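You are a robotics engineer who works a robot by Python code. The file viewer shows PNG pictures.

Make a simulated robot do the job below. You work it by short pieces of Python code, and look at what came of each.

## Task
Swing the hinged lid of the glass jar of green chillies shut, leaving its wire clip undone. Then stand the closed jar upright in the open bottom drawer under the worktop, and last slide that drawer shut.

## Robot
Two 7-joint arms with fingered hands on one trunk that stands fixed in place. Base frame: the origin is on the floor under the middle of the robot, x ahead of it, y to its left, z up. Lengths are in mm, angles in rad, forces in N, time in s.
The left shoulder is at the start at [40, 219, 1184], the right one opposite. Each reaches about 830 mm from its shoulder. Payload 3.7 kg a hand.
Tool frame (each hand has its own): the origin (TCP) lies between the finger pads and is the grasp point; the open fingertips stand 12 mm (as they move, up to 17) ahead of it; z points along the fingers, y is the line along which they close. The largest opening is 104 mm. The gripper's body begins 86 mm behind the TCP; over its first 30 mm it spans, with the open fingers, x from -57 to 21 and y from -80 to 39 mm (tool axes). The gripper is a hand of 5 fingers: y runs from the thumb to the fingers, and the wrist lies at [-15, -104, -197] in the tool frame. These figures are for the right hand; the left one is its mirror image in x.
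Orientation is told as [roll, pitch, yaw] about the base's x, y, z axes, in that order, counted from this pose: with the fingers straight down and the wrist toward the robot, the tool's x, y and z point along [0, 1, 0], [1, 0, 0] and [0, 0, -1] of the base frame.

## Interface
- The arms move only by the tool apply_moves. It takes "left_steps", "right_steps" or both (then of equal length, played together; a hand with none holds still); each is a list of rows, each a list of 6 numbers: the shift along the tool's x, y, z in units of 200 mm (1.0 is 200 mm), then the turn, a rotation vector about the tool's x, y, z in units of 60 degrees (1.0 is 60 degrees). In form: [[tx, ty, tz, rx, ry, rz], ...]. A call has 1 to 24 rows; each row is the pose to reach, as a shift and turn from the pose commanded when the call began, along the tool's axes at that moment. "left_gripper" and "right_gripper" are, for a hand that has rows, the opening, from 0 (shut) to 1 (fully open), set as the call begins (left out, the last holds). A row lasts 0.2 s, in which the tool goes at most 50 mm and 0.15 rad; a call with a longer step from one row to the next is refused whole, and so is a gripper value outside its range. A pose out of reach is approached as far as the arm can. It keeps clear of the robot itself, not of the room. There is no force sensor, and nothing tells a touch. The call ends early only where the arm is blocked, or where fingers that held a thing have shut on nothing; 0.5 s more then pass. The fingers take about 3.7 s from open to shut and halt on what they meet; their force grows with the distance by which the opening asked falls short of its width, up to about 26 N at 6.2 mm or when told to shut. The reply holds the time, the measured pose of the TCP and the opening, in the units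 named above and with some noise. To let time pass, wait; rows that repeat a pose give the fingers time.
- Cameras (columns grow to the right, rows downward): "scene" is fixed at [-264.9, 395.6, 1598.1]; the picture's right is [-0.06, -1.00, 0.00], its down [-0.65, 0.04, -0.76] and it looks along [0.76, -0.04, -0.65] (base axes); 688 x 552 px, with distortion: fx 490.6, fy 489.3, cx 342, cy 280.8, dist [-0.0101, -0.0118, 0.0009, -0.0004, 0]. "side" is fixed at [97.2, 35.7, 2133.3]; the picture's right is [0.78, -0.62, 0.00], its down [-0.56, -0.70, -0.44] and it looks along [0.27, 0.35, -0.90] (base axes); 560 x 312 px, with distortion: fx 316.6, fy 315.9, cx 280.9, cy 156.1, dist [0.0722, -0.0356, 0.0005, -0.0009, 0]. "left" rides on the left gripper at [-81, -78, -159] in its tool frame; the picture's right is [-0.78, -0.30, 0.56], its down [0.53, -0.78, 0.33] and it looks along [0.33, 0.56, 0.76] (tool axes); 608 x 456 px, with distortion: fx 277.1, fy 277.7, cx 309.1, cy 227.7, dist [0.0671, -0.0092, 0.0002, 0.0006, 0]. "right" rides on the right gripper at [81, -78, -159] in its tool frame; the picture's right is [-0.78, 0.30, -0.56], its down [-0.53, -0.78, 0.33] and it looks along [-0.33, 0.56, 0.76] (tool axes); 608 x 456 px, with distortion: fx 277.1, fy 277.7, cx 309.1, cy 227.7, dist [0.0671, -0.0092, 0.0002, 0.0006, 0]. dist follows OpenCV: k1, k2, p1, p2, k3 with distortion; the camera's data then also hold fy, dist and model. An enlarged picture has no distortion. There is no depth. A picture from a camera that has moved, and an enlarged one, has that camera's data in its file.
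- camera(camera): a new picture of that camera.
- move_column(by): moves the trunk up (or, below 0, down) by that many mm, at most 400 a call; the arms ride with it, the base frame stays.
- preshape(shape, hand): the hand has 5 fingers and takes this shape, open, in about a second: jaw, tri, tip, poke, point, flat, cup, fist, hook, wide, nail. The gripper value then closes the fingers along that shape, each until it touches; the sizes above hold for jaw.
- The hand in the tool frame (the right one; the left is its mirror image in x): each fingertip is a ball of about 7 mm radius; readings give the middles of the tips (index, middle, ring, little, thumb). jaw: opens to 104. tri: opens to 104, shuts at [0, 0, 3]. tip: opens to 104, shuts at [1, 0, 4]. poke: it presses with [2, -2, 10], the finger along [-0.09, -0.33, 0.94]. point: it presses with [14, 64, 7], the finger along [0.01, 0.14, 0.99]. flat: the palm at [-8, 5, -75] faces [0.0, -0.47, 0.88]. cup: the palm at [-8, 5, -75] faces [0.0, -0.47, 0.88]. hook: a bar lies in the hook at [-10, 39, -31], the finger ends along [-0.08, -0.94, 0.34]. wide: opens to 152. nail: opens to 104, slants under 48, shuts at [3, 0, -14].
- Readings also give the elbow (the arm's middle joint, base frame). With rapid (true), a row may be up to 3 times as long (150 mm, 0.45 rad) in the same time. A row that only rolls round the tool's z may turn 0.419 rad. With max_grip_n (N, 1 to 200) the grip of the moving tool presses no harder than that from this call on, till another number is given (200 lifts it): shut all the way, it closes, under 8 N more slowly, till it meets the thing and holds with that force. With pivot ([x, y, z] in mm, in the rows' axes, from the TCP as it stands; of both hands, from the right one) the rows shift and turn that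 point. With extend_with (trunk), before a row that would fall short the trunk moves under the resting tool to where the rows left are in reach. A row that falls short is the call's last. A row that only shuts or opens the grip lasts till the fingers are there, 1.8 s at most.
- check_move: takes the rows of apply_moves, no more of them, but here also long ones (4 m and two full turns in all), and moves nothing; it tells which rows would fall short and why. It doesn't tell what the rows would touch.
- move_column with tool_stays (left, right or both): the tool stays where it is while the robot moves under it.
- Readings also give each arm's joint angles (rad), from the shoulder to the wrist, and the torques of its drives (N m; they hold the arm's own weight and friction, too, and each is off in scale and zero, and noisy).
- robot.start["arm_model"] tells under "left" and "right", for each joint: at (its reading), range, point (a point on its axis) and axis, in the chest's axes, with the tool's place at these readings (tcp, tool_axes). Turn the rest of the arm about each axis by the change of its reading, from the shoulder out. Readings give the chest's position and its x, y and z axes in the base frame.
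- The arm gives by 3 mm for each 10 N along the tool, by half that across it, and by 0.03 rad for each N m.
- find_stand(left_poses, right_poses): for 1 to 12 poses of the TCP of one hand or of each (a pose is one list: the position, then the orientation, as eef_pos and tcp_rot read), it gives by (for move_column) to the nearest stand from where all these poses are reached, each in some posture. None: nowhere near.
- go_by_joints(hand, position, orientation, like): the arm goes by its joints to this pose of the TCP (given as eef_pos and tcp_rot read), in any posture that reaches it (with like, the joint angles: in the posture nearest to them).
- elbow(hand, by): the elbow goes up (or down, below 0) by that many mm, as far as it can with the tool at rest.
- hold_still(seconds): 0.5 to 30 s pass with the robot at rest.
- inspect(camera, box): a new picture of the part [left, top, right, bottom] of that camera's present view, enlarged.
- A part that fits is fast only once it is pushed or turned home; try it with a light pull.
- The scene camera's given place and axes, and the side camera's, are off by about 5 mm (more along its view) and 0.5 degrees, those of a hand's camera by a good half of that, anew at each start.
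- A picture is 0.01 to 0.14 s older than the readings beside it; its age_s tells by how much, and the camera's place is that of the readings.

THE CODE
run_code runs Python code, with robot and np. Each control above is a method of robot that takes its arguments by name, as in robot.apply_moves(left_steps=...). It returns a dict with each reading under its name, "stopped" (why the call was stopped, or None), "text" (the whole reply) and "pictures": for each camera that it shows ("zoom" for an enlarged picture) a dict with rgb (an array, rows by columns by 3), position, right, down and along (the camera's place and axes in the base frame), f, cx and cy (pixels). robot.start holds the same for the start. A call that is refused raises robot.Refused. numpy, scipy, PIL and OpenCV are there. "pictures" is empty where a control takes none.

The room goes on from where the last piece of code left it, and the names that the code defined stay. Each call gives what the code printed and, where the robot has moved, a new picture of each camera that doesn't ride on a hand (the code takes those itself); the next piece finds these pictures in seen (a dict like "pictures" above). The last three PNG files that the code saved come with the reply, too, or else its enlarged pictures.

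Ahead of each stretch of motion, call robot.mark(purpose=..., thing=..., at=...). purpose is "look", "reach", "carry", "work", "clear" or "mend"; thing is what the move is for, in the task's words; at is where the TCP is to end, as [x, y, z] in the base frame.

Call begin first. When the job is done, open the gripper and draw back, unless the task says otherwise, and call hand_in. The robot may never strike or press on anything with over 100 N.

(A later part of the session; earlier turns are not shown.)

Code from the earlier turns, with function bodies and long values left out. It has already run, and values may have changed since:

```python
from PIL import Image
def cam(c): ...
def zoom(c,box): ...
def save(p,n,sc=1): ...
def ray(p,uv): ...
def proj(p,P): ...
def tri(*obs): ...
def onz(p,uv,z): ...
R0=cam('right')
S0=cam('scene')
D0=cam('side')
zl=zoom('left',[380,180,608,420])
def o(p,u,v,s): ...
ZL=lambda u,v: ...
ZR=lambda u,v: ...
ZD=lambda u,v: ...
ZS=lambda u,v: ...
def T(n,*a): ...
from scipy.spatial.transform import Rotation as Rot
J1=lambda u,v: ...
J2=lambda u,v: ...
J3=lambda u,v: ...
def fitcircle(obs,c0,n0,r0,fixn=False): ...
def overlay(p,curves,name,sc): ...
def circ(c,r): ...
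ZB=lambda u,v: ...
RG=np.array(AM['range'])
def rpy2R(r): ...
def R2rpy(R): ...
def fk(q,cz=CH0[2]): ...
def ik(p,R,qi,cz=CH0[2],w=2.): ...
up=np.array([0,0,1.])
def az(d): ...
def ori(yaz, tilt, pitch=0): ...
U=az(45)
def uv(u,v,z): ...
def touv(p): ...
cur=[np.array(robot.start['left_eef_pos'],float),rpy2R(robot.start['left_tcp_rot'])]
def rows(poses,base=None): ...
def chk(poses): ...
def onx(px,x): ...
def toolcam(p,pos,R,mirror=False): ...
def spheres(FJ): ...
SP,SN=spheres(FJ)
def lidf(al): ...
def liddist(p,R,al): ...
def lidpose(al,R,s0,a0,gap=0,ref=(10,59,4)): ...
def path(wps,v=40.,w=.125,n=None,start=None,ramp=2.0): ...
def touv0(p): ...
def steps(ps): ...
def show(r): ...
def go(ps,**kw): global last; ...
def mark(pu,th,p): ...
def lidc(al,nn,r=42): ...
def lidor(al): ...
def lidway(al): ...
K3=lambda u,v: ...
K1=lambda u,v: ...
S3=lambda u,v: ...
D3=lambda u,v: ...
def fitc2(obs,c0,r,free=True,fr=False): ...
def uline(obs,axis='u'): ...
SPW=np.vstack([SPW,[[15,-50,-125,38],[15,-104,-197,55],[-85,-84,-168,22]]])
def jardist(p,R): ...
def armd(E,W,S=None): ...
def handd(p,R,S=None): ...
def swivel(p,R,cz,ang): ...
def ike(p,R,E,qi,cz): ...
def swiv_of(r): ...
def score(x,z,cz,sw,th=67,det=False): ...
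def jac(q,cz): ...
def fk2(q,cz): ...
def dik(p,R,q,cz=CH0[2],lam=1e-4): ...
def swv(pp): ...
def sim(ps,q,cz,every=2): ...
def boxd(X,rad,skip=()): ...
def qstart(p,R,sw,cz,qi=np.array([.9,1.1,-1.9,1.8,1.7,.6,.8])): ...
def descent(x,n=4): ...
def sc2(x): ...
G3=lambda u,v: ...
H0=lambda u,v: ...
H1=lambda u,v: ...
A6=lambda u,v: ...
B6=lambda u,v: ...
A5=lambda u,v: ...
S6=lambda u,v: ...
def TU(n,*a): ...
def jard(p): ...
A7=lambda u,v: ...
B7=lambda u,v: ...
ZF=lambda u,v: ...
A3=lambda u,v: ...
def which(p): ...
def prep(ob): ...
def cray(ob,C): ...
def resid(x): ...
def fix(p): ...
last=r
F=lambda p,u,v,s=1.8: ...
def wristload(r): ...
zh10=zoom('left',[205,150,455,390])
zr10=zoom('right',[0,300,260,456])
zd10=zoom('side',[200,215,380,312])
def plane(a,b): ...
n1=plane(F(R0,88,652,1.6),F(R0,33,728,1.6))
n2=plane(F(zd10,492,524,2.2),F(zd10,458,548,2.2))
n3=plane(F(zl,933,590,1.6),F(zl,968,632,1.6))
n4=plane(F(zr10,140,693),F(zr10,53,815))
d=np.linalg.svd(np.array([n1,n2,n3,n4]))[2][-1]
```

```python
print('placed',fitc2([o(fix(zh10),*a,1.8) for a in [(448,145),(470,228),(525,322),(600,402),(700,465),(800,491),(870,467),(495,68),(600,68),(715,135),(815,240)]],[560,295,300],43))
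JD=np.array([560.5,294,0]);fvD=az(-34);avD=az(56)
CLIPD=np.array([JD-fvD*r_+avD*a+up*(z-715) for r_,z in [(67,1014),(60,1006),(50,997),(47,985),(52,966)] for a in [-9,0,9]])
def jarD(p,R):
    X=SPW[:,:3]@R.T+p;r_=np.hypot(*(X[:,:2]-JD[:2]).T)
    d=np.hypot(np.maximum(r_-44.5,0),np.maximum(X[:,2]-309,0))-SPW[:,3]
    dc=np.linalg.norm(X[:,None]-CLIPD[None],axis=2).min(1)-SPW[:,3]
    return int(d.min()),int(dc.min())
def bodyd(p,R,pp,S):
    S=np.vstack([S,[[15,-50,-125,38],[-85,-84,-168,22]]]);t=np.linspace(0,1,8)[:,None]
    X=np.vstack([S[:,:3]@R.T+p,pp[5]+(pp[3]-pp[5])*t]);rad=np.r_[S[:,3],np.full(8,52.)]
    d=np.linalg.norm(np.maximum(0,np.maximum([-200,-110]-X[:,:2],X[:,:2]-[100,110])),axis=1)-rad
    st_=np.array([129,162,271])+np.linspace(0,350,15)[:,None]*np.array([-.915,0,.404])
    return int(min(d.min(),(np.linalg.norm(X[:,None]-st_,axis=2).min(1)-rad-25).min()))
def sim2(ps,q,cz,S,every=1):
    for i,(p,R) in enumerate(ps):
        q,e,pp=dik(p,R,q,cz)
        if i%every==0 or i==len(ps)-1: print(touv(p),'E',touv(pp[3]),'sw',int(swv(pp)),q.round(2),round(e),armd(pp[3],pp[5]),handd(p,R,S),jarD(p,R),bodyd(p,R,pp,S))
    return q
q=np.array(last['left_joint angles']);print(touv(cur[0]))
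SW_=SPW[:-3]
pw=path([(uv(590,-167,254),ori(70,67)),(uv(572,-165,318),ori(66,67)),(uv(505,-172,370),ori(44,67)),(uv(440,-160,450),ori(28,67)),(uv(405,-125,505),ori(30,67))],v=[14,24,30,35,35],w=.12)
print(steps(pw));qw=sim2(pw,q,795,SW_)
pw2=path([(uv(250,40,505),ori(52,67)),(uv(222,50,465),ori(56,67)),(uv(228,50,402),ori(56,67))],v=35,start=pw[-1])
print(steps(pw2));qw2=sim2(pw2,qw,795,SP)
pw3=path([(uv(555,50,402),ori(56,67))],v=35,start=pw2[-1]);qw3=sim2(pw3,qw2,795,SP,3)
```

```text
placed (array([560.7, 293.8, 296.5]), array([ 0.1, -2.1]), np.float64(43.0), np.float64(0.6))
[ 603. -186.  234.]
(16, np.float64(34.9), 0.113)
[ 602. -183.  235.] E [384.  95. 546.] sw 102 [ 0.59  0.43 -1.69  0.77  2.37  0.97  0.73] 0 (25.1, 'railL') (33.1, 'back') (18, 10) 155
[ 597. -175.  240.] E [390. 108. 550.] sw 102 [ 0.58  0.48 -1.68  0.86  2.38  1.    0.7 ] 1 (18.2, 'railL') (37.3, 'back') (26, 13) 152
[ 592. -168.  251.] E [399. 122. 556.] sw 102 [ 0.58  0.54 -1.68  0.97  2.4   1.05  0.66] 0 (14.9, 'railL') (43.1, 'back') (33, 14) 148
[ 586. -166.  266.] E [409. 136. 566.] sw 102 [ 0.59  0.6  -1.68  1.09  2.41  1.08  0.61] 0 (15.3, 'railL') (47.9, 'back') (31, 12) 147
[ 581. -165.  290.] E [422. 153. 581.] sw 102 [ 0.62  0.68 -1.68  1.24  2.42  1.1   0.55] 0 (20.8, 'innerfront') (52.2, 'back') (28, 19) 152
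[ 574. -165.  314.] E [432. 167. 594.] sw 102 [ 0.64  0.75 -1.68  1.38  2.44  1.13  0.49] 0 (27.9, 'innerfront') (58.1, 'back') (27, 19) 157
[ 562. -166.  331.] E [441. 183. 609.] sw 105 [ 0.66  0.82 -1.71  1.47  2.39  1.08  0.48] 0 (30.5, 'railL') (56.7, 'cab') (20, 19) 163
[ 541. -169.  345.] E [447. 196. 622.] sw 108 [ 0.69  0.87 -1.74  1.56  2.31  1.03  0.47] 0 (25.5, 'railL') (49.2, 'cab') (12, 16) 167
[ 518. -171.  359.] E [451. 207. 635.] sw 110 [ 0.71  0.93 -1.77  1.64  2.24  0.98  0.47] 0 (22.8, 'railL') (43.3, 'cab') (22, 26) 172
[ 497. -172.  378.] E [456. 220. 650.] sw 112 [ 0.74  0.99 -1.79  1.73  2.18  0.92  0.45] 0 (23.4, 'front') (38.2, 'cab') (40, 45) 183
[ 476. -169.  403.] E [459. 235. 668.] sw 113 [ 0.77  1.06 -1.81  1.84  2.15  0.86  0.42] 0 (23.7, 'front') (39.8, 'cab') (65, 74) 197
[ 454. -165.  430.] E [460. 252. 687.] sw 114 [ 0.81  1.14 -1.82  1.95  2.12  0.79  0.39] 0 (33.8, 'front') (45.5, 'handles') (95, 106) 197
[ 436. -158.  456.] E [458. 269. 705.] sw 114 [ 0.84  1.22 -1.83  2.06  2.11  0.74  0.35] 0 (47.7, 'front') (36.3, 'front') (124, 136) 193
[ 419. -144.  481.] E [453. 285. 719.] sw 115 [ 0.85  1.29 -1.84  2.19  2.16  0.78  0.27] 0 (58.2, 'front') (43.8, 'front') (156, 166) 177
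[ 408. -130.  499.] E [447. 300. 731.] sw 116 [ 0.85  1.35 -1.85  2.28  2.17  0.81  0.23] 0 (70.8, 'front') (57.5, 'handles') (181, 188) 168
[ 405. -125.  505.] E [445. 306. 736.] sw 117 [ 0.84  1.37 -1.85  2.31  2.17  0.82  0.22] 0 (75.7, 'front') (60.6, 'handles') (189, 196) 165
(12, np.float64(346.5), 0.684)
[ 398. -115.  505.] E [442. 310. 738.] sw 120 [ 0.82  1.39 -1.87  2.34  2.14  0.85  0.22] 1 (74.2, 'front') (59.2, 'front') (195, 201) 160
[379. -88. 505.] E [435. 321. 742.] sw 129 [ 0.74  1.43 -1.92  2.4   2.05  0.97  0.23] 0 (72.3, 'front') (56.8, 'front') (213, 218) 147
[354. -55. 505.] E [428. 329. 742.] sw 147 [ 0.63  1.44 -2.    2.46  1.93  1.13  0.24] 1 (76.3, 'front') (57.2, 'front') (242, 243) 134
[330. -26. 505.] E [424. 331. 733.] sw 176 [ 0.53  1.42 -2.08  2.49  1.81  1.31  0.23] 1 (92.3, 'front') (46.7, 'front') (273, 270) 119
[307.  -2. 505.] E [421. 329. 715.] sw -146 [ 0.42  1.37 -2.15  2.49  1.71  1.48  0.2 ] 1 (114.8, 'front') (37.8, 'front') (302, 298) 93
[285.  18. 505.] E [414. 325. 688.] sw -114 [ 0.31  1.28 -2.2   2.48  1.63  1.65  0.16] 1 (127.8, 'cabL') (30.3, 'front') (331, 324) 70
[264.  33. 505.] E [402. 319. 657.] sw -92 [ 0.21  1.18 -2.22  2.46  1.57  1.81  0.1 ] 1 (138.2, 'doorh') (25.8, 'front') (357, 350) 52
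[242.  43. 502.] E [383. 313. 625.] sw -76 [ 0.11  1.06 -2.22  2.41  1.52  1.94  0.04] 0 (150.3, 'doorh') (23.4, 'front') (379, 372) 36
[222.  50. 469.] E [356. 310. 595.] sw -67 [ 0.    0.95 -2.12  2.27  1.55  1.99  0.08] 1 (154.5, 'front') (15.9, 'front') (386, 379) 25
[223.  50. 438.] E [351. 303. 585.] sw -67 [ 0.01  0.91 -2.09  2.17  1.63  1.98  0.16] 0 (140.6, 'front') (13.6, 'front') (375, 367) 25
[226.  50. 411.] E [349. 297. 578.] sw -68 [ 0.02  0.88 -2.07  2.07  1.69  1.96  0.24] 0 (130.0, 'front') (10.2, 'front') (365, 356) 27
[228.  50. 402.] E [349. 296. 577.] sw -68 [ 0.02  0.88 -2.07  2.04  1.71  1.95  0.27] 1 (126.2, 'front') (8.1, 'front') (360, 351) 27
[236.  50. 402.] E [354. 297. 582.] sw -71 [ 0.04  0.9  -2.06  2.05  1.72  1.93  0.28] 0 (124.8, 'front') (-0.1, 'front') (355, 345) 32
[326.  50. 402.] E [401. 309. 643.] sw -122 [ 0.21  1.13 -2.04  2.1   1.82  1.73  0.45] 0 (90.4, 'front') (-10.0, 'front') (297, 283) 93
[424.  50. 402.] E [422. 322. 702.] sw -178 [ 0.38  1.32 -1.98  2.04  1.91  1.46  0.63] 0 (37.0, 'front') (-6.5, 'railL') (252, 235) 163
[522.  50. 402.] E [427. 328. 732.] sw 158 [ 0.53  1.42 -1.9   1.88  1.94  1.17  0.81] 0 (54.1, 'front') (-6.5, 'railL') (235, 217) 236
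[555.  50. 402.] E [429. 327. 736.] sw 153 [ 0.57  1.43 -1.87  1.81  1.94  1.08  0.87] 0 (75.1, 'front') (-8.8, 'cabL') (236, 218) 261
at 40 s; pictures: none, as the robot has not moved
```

```python
FS={'i':[[-6,7,4,7],[-6,14,-11,8],[-8,22,-34,9],[-12,24,-78,12]],'m':[[11,7,4,7],[11,14,-11,8],[9,24,-33,9],[7,26,-77,12]],
    'r':[[27,8,0,7],[27,15,-14,8],[27,22,-36,9],[26,22,-79,12]],'l':[[42,10,-12,7],[43,14,-27,8],[45,15,-47,9],[47,5,-85,12]],
    't':[[0,-8,3,7],[-1,-17,-17,9],[-5,-28,-48,11],[-7,-27,-72,16],[-9,-26,-91,16]]}
SPS,SNS=spheres(FS)
def pushpose(R,uf,v_,z_):
    X=SPS[:,:3]@R.T;i=(X@U+SPS[:,3]).argmax();c=X[i]+SPS[i,3]*U
    return uv(uf,v_,z_)-c,SNS[i]
pw1=path([(uv(594,-172,250),ori(71,67))],v=8)
q1=sim2(pw1,q,795,SW_)
for D1,D2 in [(65,0),(65,95)]:
    pw2=path([(uv(565,-160,330),ori(64,67)),(uv(505,-172,368),ori(44,67)),(uv(445,-165,415),ori(26,67))],v=28,w=.12,start=(pw1[-1][0]+D1*up,pw1[-1][1]))
    q2=sim2(pw2,q1,795+D1,SW_,1 if D2==0 else 99)
    cz=795+D1+D2;s0=(pw2[-1][0]+D2*up,pw2[-1][1]);out=[]
    for ya in [15,30,45,60,75]:
      for th in [-20,0,20,40,60]:
        for pi in [-35,-20,0,20,35]:
          for uf,v_ in [(302,90),(257,-60),(257,-130)]:
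            R=ori(ya,th,pi);pp_,nm=pushpose(R,uf-15,v_,405)
            W=[(uv(440,-160,505),s0[1])] if D2==0 else []
            pth=path(W+[(pp_*[1,1,0]+505*up,R),(pp_,R)],v=50,w=.2,start=s0,ramp=.5);qq=q2;lim=9;bd=999
            for p,R_ in pth:
                qq,e,pp=dik(p,R_,qq,cz);lim=min(lim,np.minimum(qq-RG[:,0],RG[:,1]-qq).min())
            bd=bodyd(p,R_,pp,SPS)
            if lim>.15 and bd>25: out.append((ya,th,pi,uf,v_,nm,round(lim,2),bd,touv(pp[3]).tolist(),qq.round(1).tolist(),round(Rot.from_matrix(s0[1].T@R).magnitude(),2)))
    print(D1,D2,len(out))
    for o_ in sorted(out,key=lambda a:a[-1])[:28]: print(o_)
```

```text
[ 602. -185.  236.] E [383.  93. 546.] sw 101 [ 0.59  0.43 -1.68  0.76  2.38  0.97  0.73] 0 (26.6, 'railL') (32.6, 'back') (17, 8) 156
[ 600. -181.  240.] E [388. 100. 548.] sw 101 [ 0.59  0.46 -1.68  0.82  2.39  0.99  0.71] 0 (24.1, 'railL') (35.0, 'back') (20, 9) 154
[ 597. -177.  245.] E [392. 109. 551.] sw 101 [ 0.59  0.49 -1.68  0.88  2.4   1.02  0.68] 0 (21.2, 'railL') (38.3, 'back') (24, 9) 152
[ 595. -173.  249.] E [396. 115. 554.] sw 101 [ 0.59  0.51 -1.67  0.93  2.41  1.04  0.66] 0 (19.6, 'railL') (40.7, 'back') (28, 10) 151
[ 594. -172.  250.] E [396. 117. 554.] sw 101 [ 0.59  0.52 -1.67  0.94  2.41  1.05  0.65] 0 (19.2, 'railL') (41.5, 'back') (29, 10) 151
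[ 588. -169.  318.] E [400. 125. 623.] sw 102 [ 0.58  0.55 -1.68  0.99  2.4   1.05  0.65] 0 (35.6, 'innerfront') (46.4, 'back') (34, 24) 168
[ 571. -161.  327.] E [410. 145. 632.] sw 105 [ 0.58  0.62 -1.71  1.12  2.35  1.07  0.65] 0 (28.4, 'front') (58.9, 'cab') (31, 25) 161
[ 550. -162.  339.] E [420. 160. 644.] sw 109 [ 0.6   0.69 -1.75  1.23  2.27  1.05  0.65] 0 (23.8, 'front') (53.1, 'cab') (20, 20) 161
[ 530. -168.  351.] E [428. 170. 656.] sw 112 [ 0.62  0.74 -1.79  1.31  2.19  1.01  0.65] 0 (22.9, 'railL') (47.0, 'cab') (16, 20) 167
[ 510. -172.  365.] E [437. 180. 668.] sw 115 [ 0.66  0.79 -1.83  1.39  2.11  0.96  0.66] 0 (22.9, 'railL') (42.3, 'cab') (28, 31) 175
[ 489. -172.  380.] E [444. 191. 682.] sw 118 [ 0.69  0.85 -1.86  1.47  2.02  0.92  0.67] 0 (25.5, 'front') (41.5, 'cab') (42, 49) 185
[ 467. -169.  397.] E [451. 202. 698.] sw 120 [ 0.73  0.91 -1.9   1.55  1.92  0.86  0.68] 0 (29.1, 'front') (49.9, 'cab') (60, 71) 198
[ 451. -166.  410.] E [456. 211. 710.] sw 122 [ 0.76  0.96 -1.92  1.61  1.85  0.82  0.69] 0 (34.3, 'front') (45.5, 'front') (75, 90) 208
[ 445. -165.  415.] E [457. 214. 714.] sw 122 [ 0.77  0.97 -1.93  1.63  1.83  0.8   0.7 ] 0 (36.5, 'front') (41.0, 'front') (81, 97) 209
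65 0 9
(30, 60, 0, 302, 90, 'palm', np.float64(0.19), 58, [395.0, 272.0, 665.0], [0.3, 0.9, -2.2, 1.9, 1.7, 1.5, 0.3], 0.14)
(15, 60, 0, 302, 90, 'palm', np.float64(0.22), 45, [410.0, 281.0, 691.0], [0.4, 1.0, -2.2, 1.9, 1.6, 1.3, 0.3], 0.23)
(45, 60, 0, 302, 90, 'palm', np.float64(0.18), 44, [364.0, 259.0, 629.0], [0.2, 0.8, -2.1, 1.7, 1.9, 1.7, 0.4], 0.35)
(30, 60, 20, 302, 90, 'palm', np.float64(0.29), 49, [367.0, 260.0, 632.0], [0.2, 0.8, -2.1, 1.7, 1.6, 1.7, 0.1], 0.38)
(15, 60, 20, 302, 90, 'palm', np.float64(0.32), 48, [385.0, 269.0, 653.0], [0.2, 0.9, -2.2, 1.7, 1.4, 1.5, 0.2], 0.41)
(15, 40, 20, 302, 90, 'palm', np.float64(0.16), 45, [385.0, 262.0, 648.0], [0.3, 0.9, -2.2, 1.8, 1.7, 1.5, -0.2], 0.59)
(30, 60, 35, 302, 90, 'palm', np.float64(0.18), 28, [346.0, 250.0, 612.0], [0.1, 0.7, -2.1, 1.5, 1.5, 1.8, -0.0], 0.63)
(15, 60, 35, 302, 90, 'palm', np.float64(0.32), 52, [364.0, 259.0, 629.0], [0.2, 0.8, -2.1, 1.5, 1.3, 1.7, 0.1], 0.64)
(15, 40, 35, 302, 90, 'palm', np.float64(0.26), 40, [362.0, 254.0, 625.0], [0.2, 0.8, -2.1, 1.6, 1.6, 1.7, -0.2], 0.75)
[ 588. -169.  318.] E [400. 125. 623.] sw 102 [ 0.58  0.55 -1.68  0.99  2.4   1.05  0.65] 0 (35.6, 'innerfront') (46.4, 'back') (34, 24) 168
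[ 445. -165.  415.] E [457. 214. 714.] sw 122 [ 0.77  0.97 -1.93  1.63  1.83  0.8   0.7 ] 0 (36.5, 'front') (41.0, 'front') (81, 97) 209
65 95 32
(30, 60, 0, 302, 90, 'palm', np.float64(0.45), 58, [355.0, 248.0, 712.0], [0.2, 0.7, -2.1, 1.5, 1.8, 1.4, 0.5], 0.14)
(15, 60, 0, 302, 90, 'palm', np.float64(0.37), 45, [373.0, 251.0, 727.0], [0.2, 0.8, -2.2, 1.5, 1.6, 1.3, 0.5], 0.23)
(45, 60, 0, 302, 90, 'palm', np.float64(0.35), 44, [312.0, 237.0, 682.0], [0.1, 0.6, -2.0, 1.3, 1.9, 1.5, 0.6], 0.35)
(30, 60, -20, 302, 90, 'palm', np.float64(0.39), 38, [368.0, 251.0, 723.0], [0.2, 0.8, -2.1, 1.5, 1.8, 1.2, 0.8], 0.37)
(30, 60, 20, 302, 90, 'palm', np.float64(0.34), 49, [313.0, 236.0, 682.0], [0.1, 0.6, -2.0, 1.2, 1.7, 1.6, 0.4], 0.38)
(15, 60, 20, 302, 90, 'palm', np.float64(0.41), 48, [332.0, 240.0, 693.0], [0.1, 0.7, -2.1, 1.2, 1.5, 1.5, 0.4], 0.41)
(15, 60, -20, 302, 90, 'palm', np.float64(0.32), 34, [386.0, 250.0, 738.0], [0.3, 0.8, -2.2, 1.4, 1.6, 1.0, 0.8], 0.43)
(30, 40, 0, 302, 90, 'palm', np.float64(0.31), 34, [365.0, 240.0, 715.0], [0.2, 0.8, -2.1, 1.6, 2.1, 1.3, 0.1], 0.48)
(45, 60, -20, 302, 90, 'palm', np.float64(0.43), 40, [350.0, 248.0, 708.0], [0.2, 0.7, -2.0, 1.5, 2.0, 1.3, 0.8], 0.48)
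(15, 40, 0, 302, 90, 'palm', np.float64(0.32), 49, [380.0, 247.0, 730.0], [0.3, 0.8, -2.1, 1.6, 1.9, 1.2, 0.1], 0.51)
(30, 40, -20, 302, 90, 'palm', np.float64(0.24), 35, [390.0, 252.0, 742.0], [0.3, 0.9, -2.1, 1.7, 2.1, 1.0, 0.3], 0.58)
(15, 40, 20, 302, 90, 'palm', np.float64(0.41), 45, [338.0, 239.0, 697.0], [0.1, 0.7, -2.1, 1.4, 1.8, 1.5, 0.0], 0.59)
(60, 60, 0, 302, 90, 'i2.0', np.float64(0.16), 44, [305.0, 254.0, 687.0], [0.0, 0.6, -1.9, 1.4, 2.1, 1.7, 0.7], 0.61)
(30, 60, -35, 302, 90, 'palm', np.float64(0.37), 38, [392.0, 256.0, 747.0], [0.3, 0.9, -2.2, 1.6, 1.8, 1.0, 1.0], 0.62)
(30, 60, 35, 302, 90, 'palm', np.float64(0.2), 28, [275.0, 222.0, 663.0], [0.0, 0.5, -2.0, 0.9, 1.6, 1.8, 0.3], 0.63)
(45, 40, -20, 302, 90, 'palm', np.float64(0.22), 36, [375.0, 248.0, 726.0], [0.3, 0.8, -2.1, 1.7, 2.3, 1.2, 0.4], 0.63)
(15, 40, -20, 302, 90, 'palm', np.float64(0.22), 46, [413.0, 250.0, 766.0], [0.4, 0.9, -2.2, 1.8, 2.1, 0.8, 0.1], 0.64)
(15, 60, 35, 302, 90, 'palm', np.float64(0.28), 52, [293.0, 228.0, 671.0], [0.0, 0.5, -2.0, 0.9, 1.4, 1.7, 0.4], 0.64)
(15, 60, -35, 302, 90, 'palm', np.float64(0.31), 38, [407.0, 254.0, 762.0], [0.4, 0.9, -2.2, 1.6, 1.6, 0.8, 1.0], 0.66)
(60, 60, -20, 302, 90, 'palm', np.float64(0.39), 45, [332.0, 243.0, 695.0], [0.1, 0.7, -2.0, 1.5, 2.1, 1.4, 0.8], 0.68)
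(45, 60, -35, 302, 90, 'palm', np.float64(0.38), 40, [376.0, 255.0, 731.0], [0.2, 0.8, -2.1, 1.6, 2.0, 1.1, 1.0], 0.69)
(15, 40, 35, 302, 90, 'palm', np.float64(0.34), 40, [300.0, 229.0, 674.0], [0.1, 0.6, -2.0, 1.1, 1.7, 1.7, 0.0], 0.75)
(30, 40, -35, 302, 90, 'palm', np.float64(0.21), 35, [411.0, 258.0, 768.0], [0.4, 1.0, -2.2, 1.8, 2.2, 0.7, 0.4], 0.76)
(45, 40, -35, 302, 90, 'palm', np.float64(0.19), 35, [399.0, 254.0, 753.0], [0.3, 0.9, -2.1, 1.8, 2.3, 0.9, 0.5], 0.77)
(60, 40, -20, 302, 90, 'palm', np.float64(0.22), 38, [360.0, 242.0, 712.0], [0.2, 0.7, -2.0, 1.7, 2.4, 1.3, 0.5], 0.77)
(15, 40, -35, 302, 90, 'palm', np.float64(0.21), 44, [430.0, 251.0, 789.0], [0.5, 1.0, -2.2, 1.9, 2.3, 0.5, 0.1], 0.82)
(60, 60, -35, 302, 90, 'palm', np.float64(0.36), 46, [359.0, 252.0, 716.0], [0.2, 0.8, -2.0, 1.6, 2.1, 1.3, 1.0], 0.83)
(60, 40, -35, 302, 90, 'palm', np.float64(0.18), 37, [387.0, 251.0, 738.0], [0.3, 0.9, -2.0, 1.8, 2.4, 1.1, 0.6], 0.87)
at 40 s; pictures: none, as the robot has not moved
```

```python
pw=path([(uv(593,-171,252),ori(71,67)),(uv(571,-161,319),ori(66,67)),(uv(505,-169,366),ori(45,67)),(uv(448,-168,404),ori(27,67))],v=[12,24,28,30],w=.12)
print(steps(pw));qw=sim2(pw,q,795,SW_)
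mn=99;mj=99;qq=q
for p,R in pw:
    qq,e,pp=dik(p,R,qq,795);mn=min(mn,armd(pp[3],pp[5])[0],handd(p,R,SW_)[0]);mj=min(mj,*jarD(p,R))
upc=[(armd(pp[3]+h*up,pp[5]+h*up),handd(p+h*up,R,SW_)) for h in [0,35,70,105]];print(upc)
t=chk(pw);print(t,mn,mj)
if t.startswith('every') and mn>15 and mj>=8:
    mark('clear','closed glass jar of green chillies',uv(448,-168,509))
    r=go(pw);print(touv(r['left_elbow']))
    L11=cam('left');save(L11,'a.png',1.8)
    zz11=zoom('scene',[300,370,450,500]);save(zz11,'b.png',1.6)
    R11=zoom('right',[0,170,230,400]);save(R11,'c.png',1.8)
```

```text
(13, np.float64(28.1), 0.117)
[ 602. -184.  235.] E [383.  94. 546.] sw 102 [ 0.59  0.43 -1.69  0.76  2.38  0.97  0.73] 0 (25.9, 'railL') (32.8, 'back') (18, 9) 155
[ 599. -178.  240.] E [389. 104. 549.] sw 101 [ 0.59  0.47 -1.68  0.84  2.39  1.    0.7 ] 1 (21.6, 'railL') (36.2, 'back') (23, 11) 153
[ 594. -172.  250.] E [397. 117. 555.] sw 101 [ 0.58  0.52 -1.67  0.95  2.41  1.05  0.65] 0 (18.9, 'railL') (41.7, 'back') (29, 10) 151
[ 588. -167.  267.] E [409. 135. 566.] sw 102 [ 0.6   0.59 -1.68  1.09  2.42  1.08  0.61] 0 (17.3, 'railL') (46.3, 'back') (32, 11) 149
[ 582. -163.  292.] E [423. 155. 582.] sw 103 [ 0.62  0.69 -1.68  1.25  2.43  1.11  0.54] 0 (20.9, 'railL') (51.6, 'back') (30, 22) 152
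[ 573. -161.  315.] E [433. 171. 596.] sw 103 [ 0.64  0.76 -1.68  1.39  2.43  1.13  0.49] 0 (27.9, 'railL') (59.2, 'back') (30, 23) 156
[ 558. -162.  333.] E [441. 187. 611.] sw 106 [ 0.66  0.83 -1.71  1.49  2.38  1.09  0.47] 0 (28.2, 'railL') (56.1, 'cab') (22, 20) 162
[ 536. -166.  347.] E [447. 200. 624.] sw 108 [ 0.68  0.89 -1.74  1.58  2.3   1.04  0.47] 0 (22.8, 'railL') (48.7, 'cab') (14, 18) 166
[ 512. -169.  361.] E [451. 211. 637.] sw 111 [ 0.7   0.94 -1.77  1.66  2.23  0.98  0.46] 0 (20.7, 'railL') (44.3, 'cab') (24, 28) 171
[ 491. -169.  376.] E [455. 223. 651.] sw 113 [ 0.73  1.   -1.8   1.73  2.15  0.9   0.47] 0 (22.4, 'front') (43.5, 'cab') (39, 44) 180
[ 469. -169.  390.] E [458. 233. 664.] sw 115 [ 0.76  1.05 -1.82  1.79  2.06  0.82  0.49] 0 (25.7, 'front') (50.4, 'cab') (54, 64) 192
[ 453. -168.  401.] E [459. 240. 673.] sw 116 [ 0.78  1.08 -1.83  1.83  1.98  0.75  0.52] 0 (30.1, 'front') (47.6, 'front') (66, 81) 201
[ 448. -168.  404.] E [460. 242. 676.] sw 116 [ 0.79  1.09 -1.84  1.84  1.96  0.73  0.53] 0 (31.9, 'front') (43.3, 'front') (70, 86) 204
[((31.9, 'front'), (43.3, 'front')), ((48.2, 'doorh'), (41.8, 'handles')), ((48.2, 'doorh'), (22.0, 'handles')), ((48.2, 'doorh'), (18.0, 'handles'))]
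every row is in reach
left fingertips at the last pose, as now bent (base frame): [[504.0, 240.0, 414.0], [501.0, 245.0, 398.0], [498.0, 255.0, 384.0], [482.0, 275.0, 376.0], [361.0, 170.0, 408.0]] 17.3 9
stopped None t 42.7
  left_eef_pos [437.5, 198.4, 404.9]
  left_tcp_rot [-1.17, 0.003, 0.47]
  left_gripper_width 142.5
  left_fingertips [[-6.0, 79.6, -10.4], [11.6, 79.3, -10.6], [28.0, 80.7, -13.6], [45.1, 74.8, -33.7], [0.5, -79.9, -11.1]]
  left_joint angles [0.789, 1.094, -1.826, 1.824, 1.948, 0.714, 0.541]
  left_joint torques [7.77, 5.13, 4.89, 2.39, -0.63, 0.8, -0.01]
  left_elbow [150.4, 492.8, 677.7]
  chest position [0.4, 2.3, 796.2]
  err [1.9 0.4 0.9] [-0.002  0.002 -0.001]
[455. 242. 678.]
at 43 s; pictures: scene, side, a.png, b.png, c.png
```

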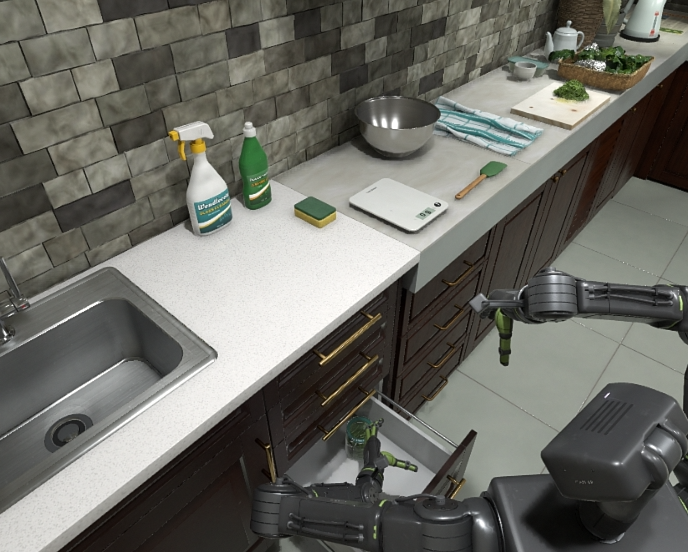

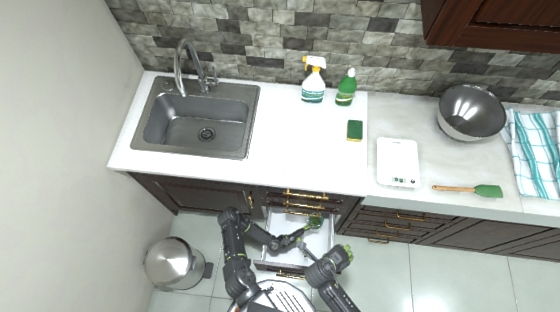

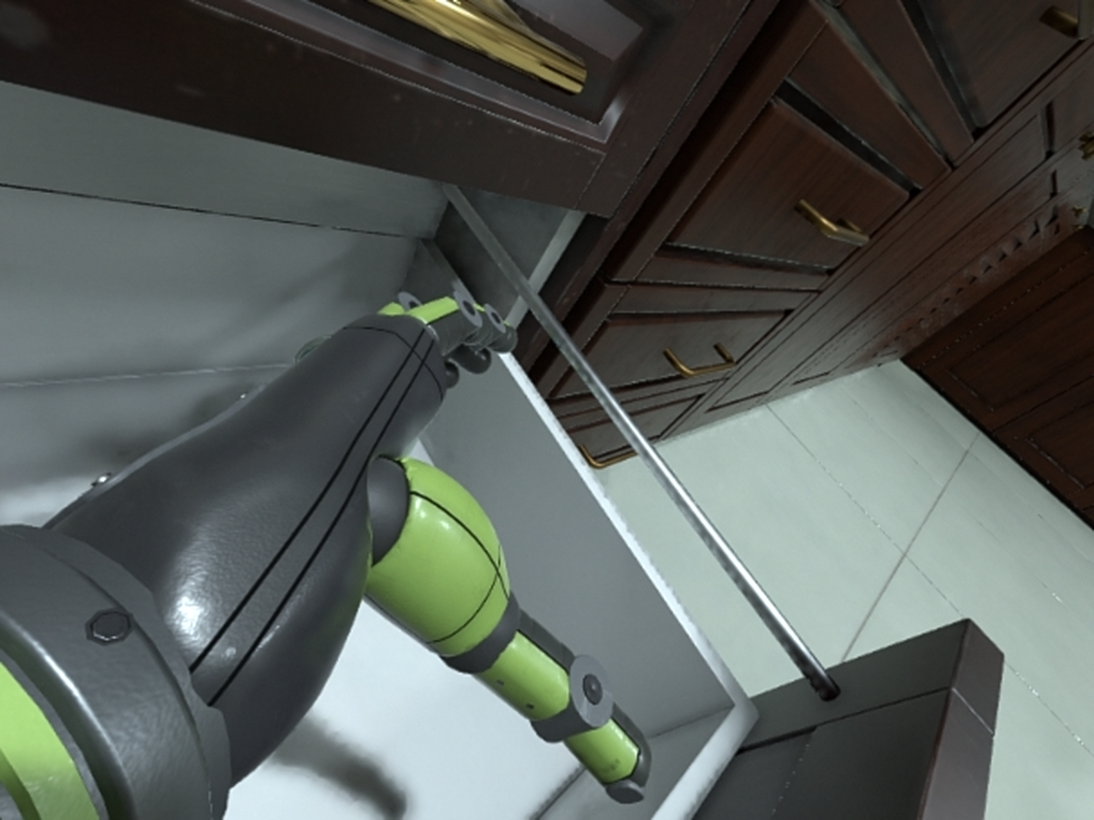

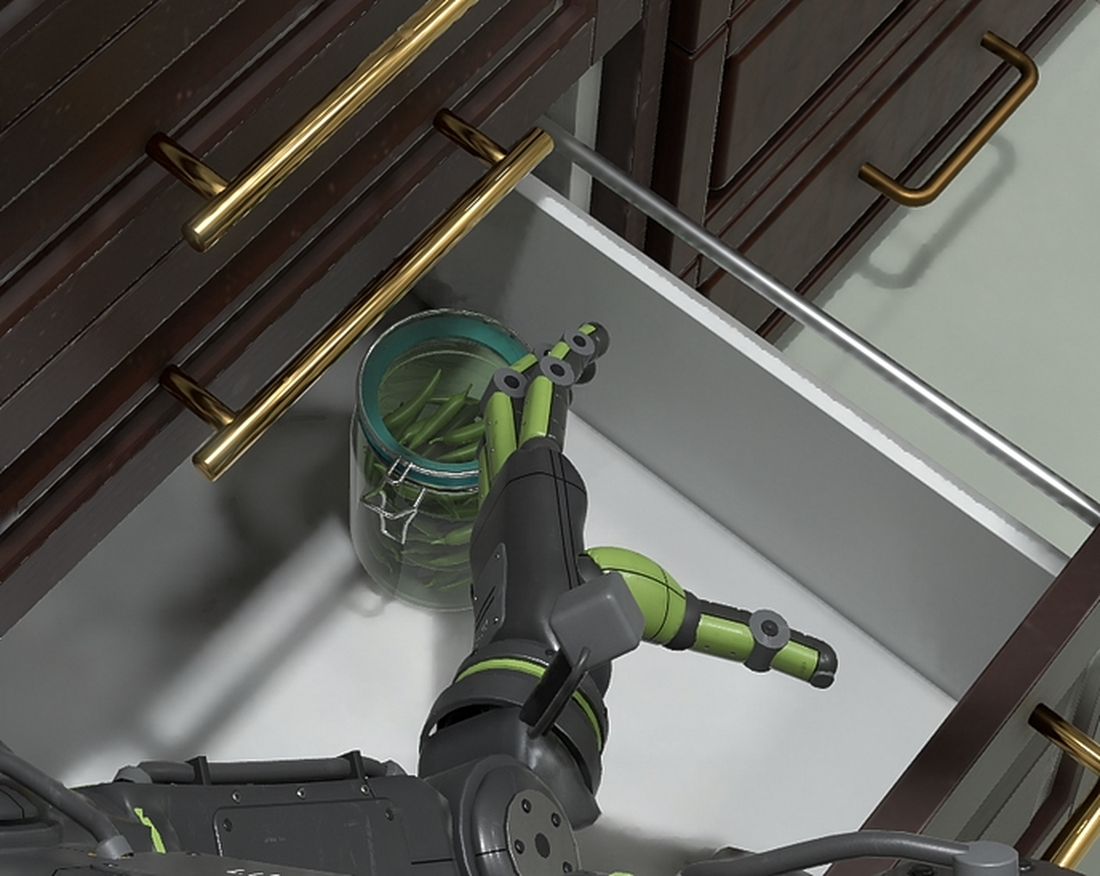

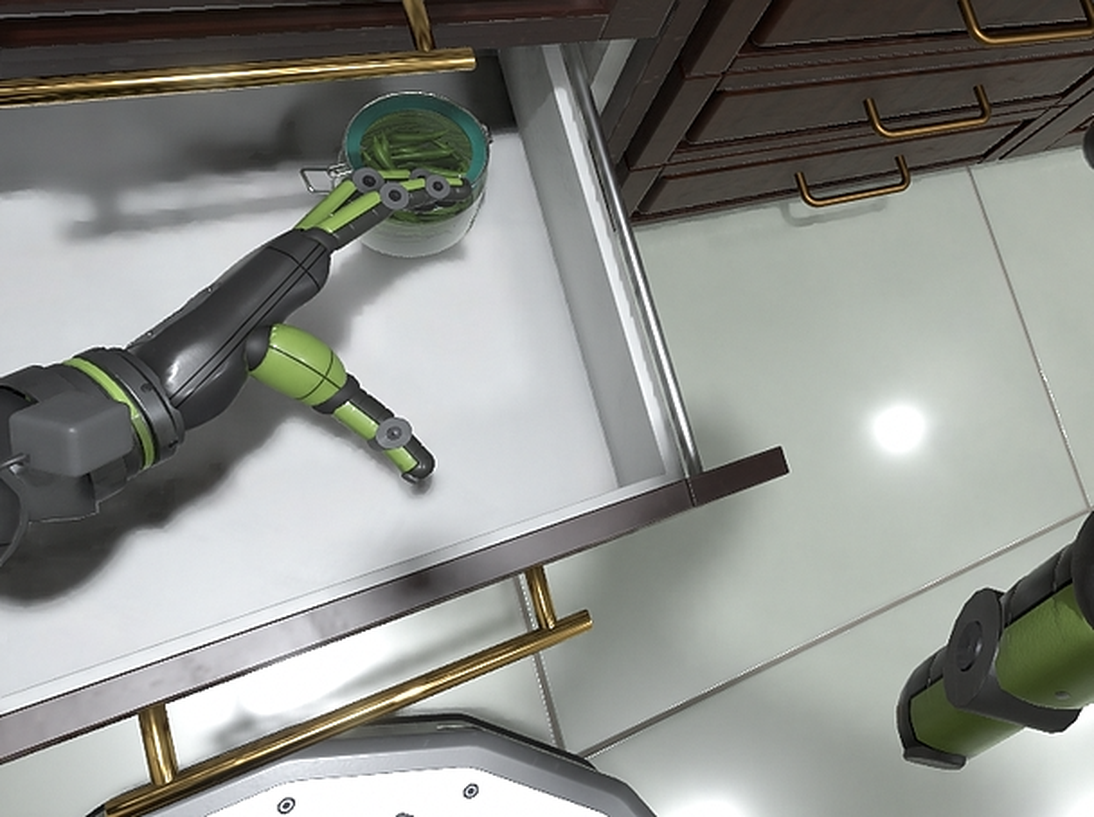

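```python
SPH=.55*SP+.45*SPS
RP=ori(43,62,0)
X=SPH[:,:3]@RP.T;i=(X@U+SPH[:,3]).argmax();cH=X[i]+SPH[i,3]*U;print(SN[i],touv(cH))
pP=uv(302-24,92,395)-cH;print(touv(pP))
s0=(cur[0]+115*up,cur[1]);cz=911
uP,vP,zP=touv0(pP)
pt=path([(uv(290,15,512),ori(40,63)),(uv(uP+2,vP-4,480),RP),(pP,RP)],v=[36,28,24],start=s0)
q=np.array(last['left_joint angles']);qt=sim2(pt,q,cz,SPH)
qe=sim2(path([(pP+324*U,RP)],v=35,start=pt[-1]),qt,cz,SPH,3)
```

```text
m2.0 [48. 33.  8.]
[230.  59. 387.]
[ 442. -159.  519.] E [457. 248. 792.] sw 117 [ 0.77  1.11 -1.84  1.86  1.95  0.75  0.51] 1 (52.7, 'doorh') (49.2, 'handles') (182, 193) 202
[ 424. -134.  519.] E [452. 262. 796.] sw 122 [ 0.72  1.15 -1.86  1.93  1.94  0.83  0.48] 0 (64.4, 'doorh') (68.9, 'handles') (192, 199) 185
[ 401. -103.  518.] E [445. 278. 799.] sw 129 [ 0.65  1.19 -1.89  2.01  1.92  0.93  0.44] 0 (77.4, 'top') (81.1, 'front') (209, 214) 167
[378. -75. 518.] E [438. 290. 800.] sw 140 [ 0.58  1.22 -1.93  2.07  1.88  1.04  0.41] 0 (82.9, 'top') (72.0, 'front') (229, 232) 155
[356. -49. 517.] E [432. 298. 797.] sw 154 [ 0.5   1.23 -1.97  2.1   1.85  1.15  0.39] 0 (89.8, 'top') (68.6, 'front') (252, 252) 141
[334. -25. 516.] E [425. 303. 792.] sw 175 [ 0.43  1.22 -2.    2.13  1.81  1.26  0.36] 0 (98.3, 'top') (60.4, 'front') (276, 274) 129
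[312.  -4. 514.] E [418. 306. 782.] sw -159 [ 0.35  1.2  -2.03  2.13  1.77  1.37  0.34] 0 (109.2, 'top') (44.5, 'front') (300, 296) 120
[291.  14. 512.] E [409. 308. 770.] sw -134 [ 0.28  1.16 -2.06  2.13  1.74  1.47  0.31] 0 (123.0, 'top') (34.8, 'front') (324, 319) 99
[266.  32. 506.] E [398. 308. 753.] sw -113 [ 0.2   1.1  -2.08  2.1   1.71  1.57  0.29] 0 (134.5, 'doorh') (28.4, 'front') (348, 342) 78
[242.  48. 494.] E [382. 306. 732.] sw -97 [ 0.13  1.03 -2.09  2.03  1.69  1.65  0.29] 0 (146.3, 'doorh') (25.5, 'front') (368, 361) 62
[231.  55. 479.] E [372. 302. 718.] sw -91 [ 0.09  0.98 -2.09  1.96  1.7   1.69  0.31] 0 (154.1, 'doorh') (27.7, 'front') (374, 367) 58
[231.  56. 462.] E [366. 298. 709.] sw -91 [ 0.08  0.94 -2.08  1.89  1.72  1.69  0.35] 0 (156.6, 'doorh') (25.3, 'front') (368, 361) 59
[230.  58. 440.] E [359. 292. 698.] sw -90 [ 0.07  0.9  -2.07  1.8   1.74  1.68  0.4 ] 0 (160.4, 'doorh') (24.6, 'front') (361, 353) 59
[230.  58. 415.] E [350. 285. 686.] sw -90 [ 0.06  0.85 -2.05  1.69  1.77  1.67  0.45] 0 (153.6, 'front') (23.9, 'front') (354, 345) 60
[230.  59. 394.] E [341. 279. 676.] sw -89 [ 0.05  0.8  -2.04  1.6   1.79  1.65  0.51] 0 (144.8, 'front') (24.0, 'front') (348, 339) 60
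[230.  59. 387.] E [338. 276. 672.] sw -89 [ 0.05  0.78 -2.04  1.56  1.79  1.65  0.52] 0 (142.0, 'front') (24.0, 'front') (346, 337) 60
[238.  59. 387.] E [343. 277. 675.] sw -93 [ 0.06  0.8  -2.04  1.57  1.8   1.64  0.53] 0 (138.4, 'front') (15.9, 'front') (340, 331) 64
[327.  59. 387.] E [384. 281. 712.] sw -138 [ 0.2   0.95 -2.03  1.57  1.81  1.48  0.67] 0 (84.8, 'front') (-14.1, 'front') (281, 267) 114
[424.  59. 387.] E [411. 281. 744.] sw -172 [ 0.34  1.05 -2.02  1.47  1.79  1.3   0.86] 0 (64.2, 'front') (-8.4, 'railL') (236, 219) 185
[521.  59. 387.] E [427. 272. 758.] sw 171 [ 0.47  1.08 -2.01  1.27  1.73  1.13  1.11] 0 (91.1, 'doorh') (-8.4, 'railL') (219, 203) 271
[554.  59. 387.] E [430. 266. 758.] sw 168 [ 0.51  1.07 -2.01  1.17  1.69  1.08  1.21] 0 (77.9, 'doorh') (-8.4, 'railL') (221, 206) 301
at 43 s; pictures: none, as the robot has not moved
```

```python
mark('reach','front of the open bottom drawer',pP)
r=robot.move_column(by=115);last=r;cur[0]=cur[0]+115*up;show(r)
pt=path([(uv(290,15,512),ori(40,63)),(uv(uP+2,vP-4,480),RP),(pP,RP)],v=[34,26,24])
t=chk(pt);print(t,steps(pt))
if r['stopped'] is None and t.startswith('every'):
    r=go(pt,left_gripper=.38);print(touv(r['left_elbow']))
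L12=cam('left');save(L12,'a.png',1.8)
R12=zoom('right',[0,190,230,440]);save(R12,'b.png',1.8)
zd12=zoom('side',[205,180,385,312]);save(zd12,'c.png',2.2)
```

```text
stopped None t 44.6
  left_eef_pos [436.5, 198.6, 519.4]
  left_tcp_rot [-1.171, 0.004, 0.473]
  left_gripper_width 142.5
  left_fingertips [[-6.0, 79.6, -10.4], [11.6, 79.3, -10.6], [28.0, 80.7, -13.6], [45.1, 74.8, -33.7], [0.5, -79.9, -11.1]]
  left_joint angles [0.799, 1.093, -1.843, 1.82, 1.946, 0.721, 0.55]
  left_joint torques [8.87, 5.97, 4.9, 2.95, -0.49, 0.67, -0.1]
  left_elbow [152.1, 491.5, 794.5]
  chest position [1.0, 2.1, 912.7]
  err [0.9 0.6 0.4] [-0.003  0.003  0.002]
every row is in reach
left fingertips at the last pose, as now bent (base frame): [[176.0, 262.0, 398.0], [171.0, 268.0, 383.0], [164.0, 276.0, 369.0], [142.0, 292.0, 364.0], [57.0, 156.0, 393.0]] (16, np.float64(38.6), 0.033)
stopped None t 48.2
  left_eef_pos [121.6, 203.5, 387.8]
  left_tcp_rot [-1.089, -0.002, 0.751]
  left_gripper_width 57.5
  left_fingertips [[-6.4, 34.7, 4.0], [10.6, 37.4, 4.2], [27.2, 37.4, -0.3], [43.8, 37.8, -11.7], [0.5, -37.4, 2.1]]
  left_joint angles [0.0, 0.806, -1.957, 1.555, 1.751, 1.599, 0.529]
  left_joint torques [-1.46, 6.49, -0.68, 3.58, -0.63, 0.7, -0.08]
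  left_elbow [30.5, 433.3, 681.0]
  chest position [-1.4, 2.2, 911.9]
  err [ 0.7 -0.2  1.1] [-0.004 -0.006  0.001]
[328. 285. 681.]
at 48 s; pictures: scene, side, a.png, b.png, c.png
```

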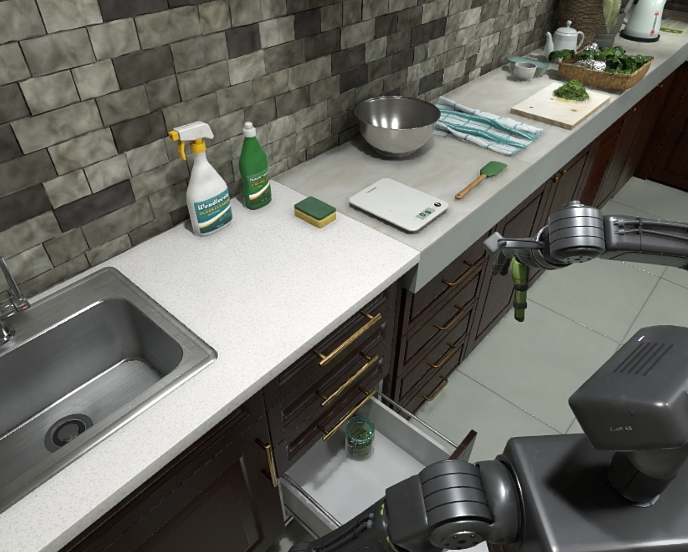

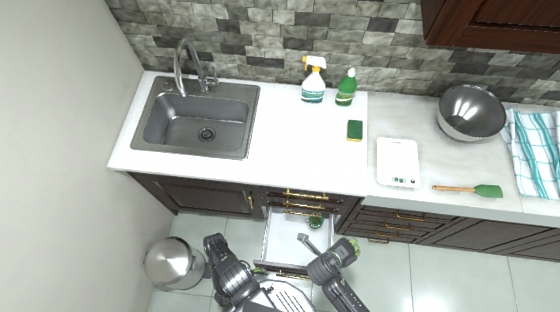

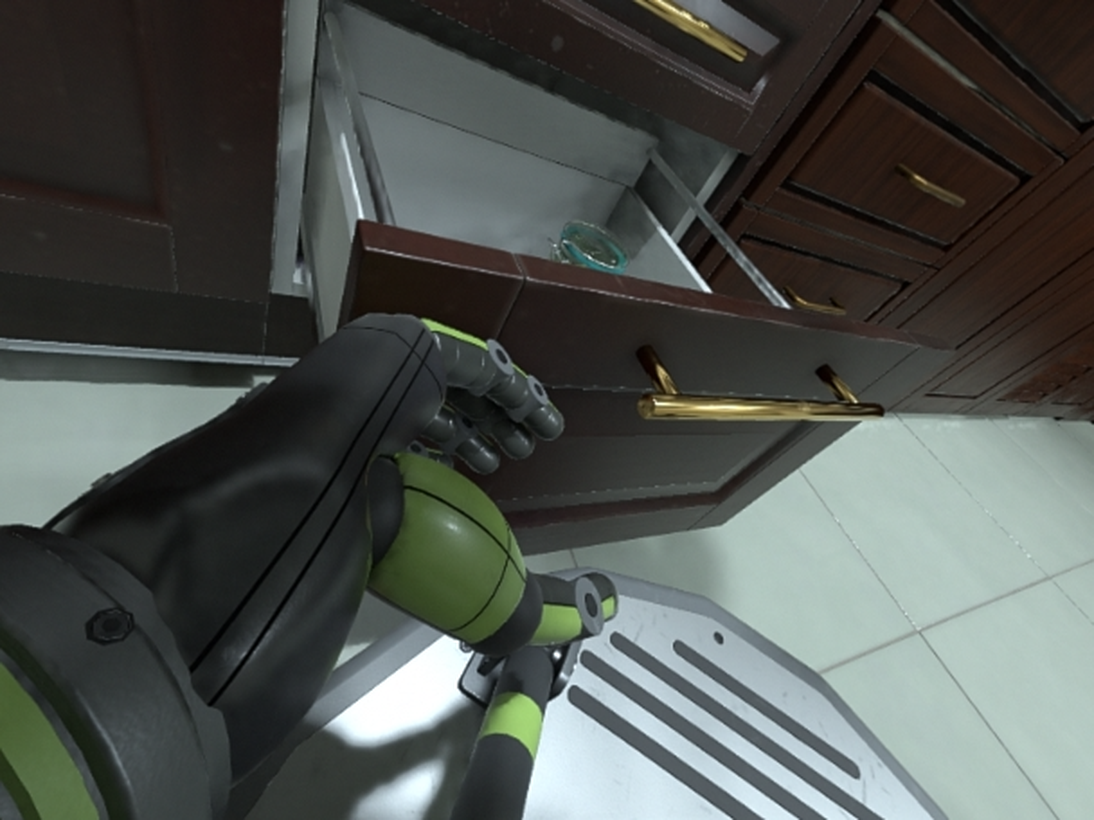

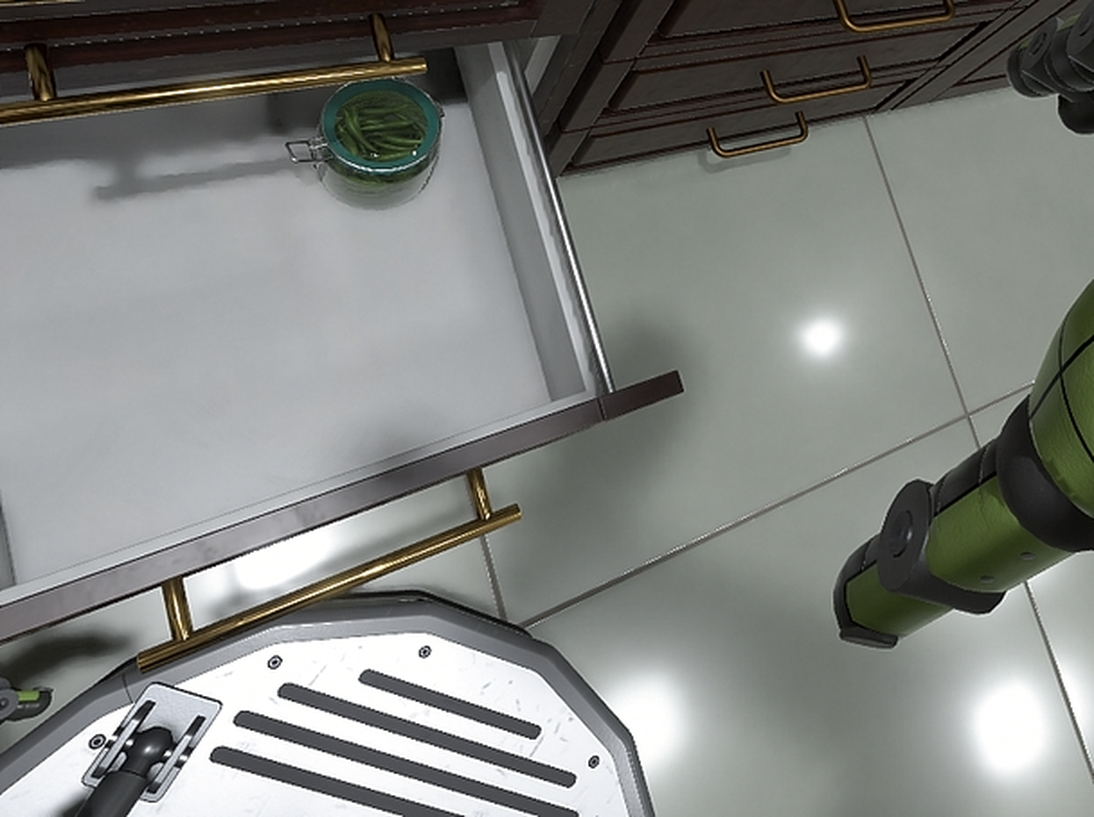

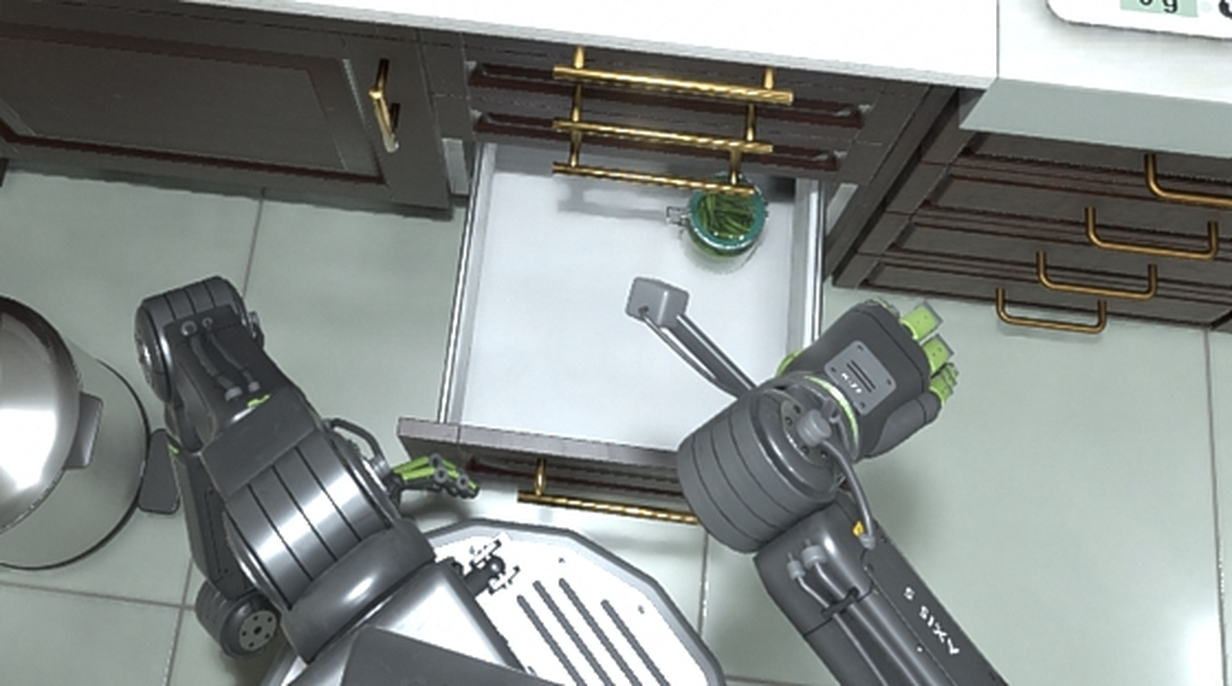

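```python
sp_=np.array([4,7,7,7,9,12,15,17,18,18,18,18,18,18,18,18,17,16,14,12,9,7,5,3.]);d=np.cumsum(sp_)*305/sp_.sum()
p=cur[0].copy();pp_=[(p+x*U,RP) for x in d]
t=chk(pp_);print(t,steps(pp_))
if t.startswith('every'):
    mark('work','bottom drawer',p+320*U)
    r=go(pp_);print(touv(r['left_eef_pos']),touv(r['left_elbow']))
L13=cam('left');save(L13,'a.png',1.8)
zz13=zoom('scene',[245,350,445,530]);save(zz13,'b.png',1.6)
R13=zoom('right',[0,150,200,330]);save(R13,'c.png',1.8)
```

```text
every row is in reach
left fingertips at the last pose, as now bent (base frame): [[368.0, 438.0, 391.0], [363.0, 445.0, 376.0], [356.0, 454.0, 364.0], [345.0, 468.0, 355.0], [313.0, 392.0, 386.0]] (24, np.float64(18.0), 0.0)
stopped None t 53.3
  left_eef_pos [338.9, 418.3, 388.0]
  left_tcp_rot [-1.089, -0.002, 0.749]
  left_gripper_width 58.1
  left_fingertips [[-6.4, 34.7, 4.0], [10.6, 37.4, 4.2], [27.2, 37.4, -0.3], [43.8, 37.8, -11.7], [0.5, -37.4, 2.1]]
  left_joint angles [0.438, 1.084, -1.922, 1.216, 1.669, 1.075, 1.157]
  left_joint torques [4.98, 10.3, 2.03, -0.09, -0.11, 0.94, -0.03]
  left_elbow [103.6, 493.2, 757.0]
  chest position [-0.4, 1.7, 911.0]
  err [ 2.3 -1.   1.3] [-0.004 -0.006 -0.001]
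[535.  56. 388.] [422. 275. 757.]
at 54 s; pictures: scene, side, a.png, b.png, c.png
```

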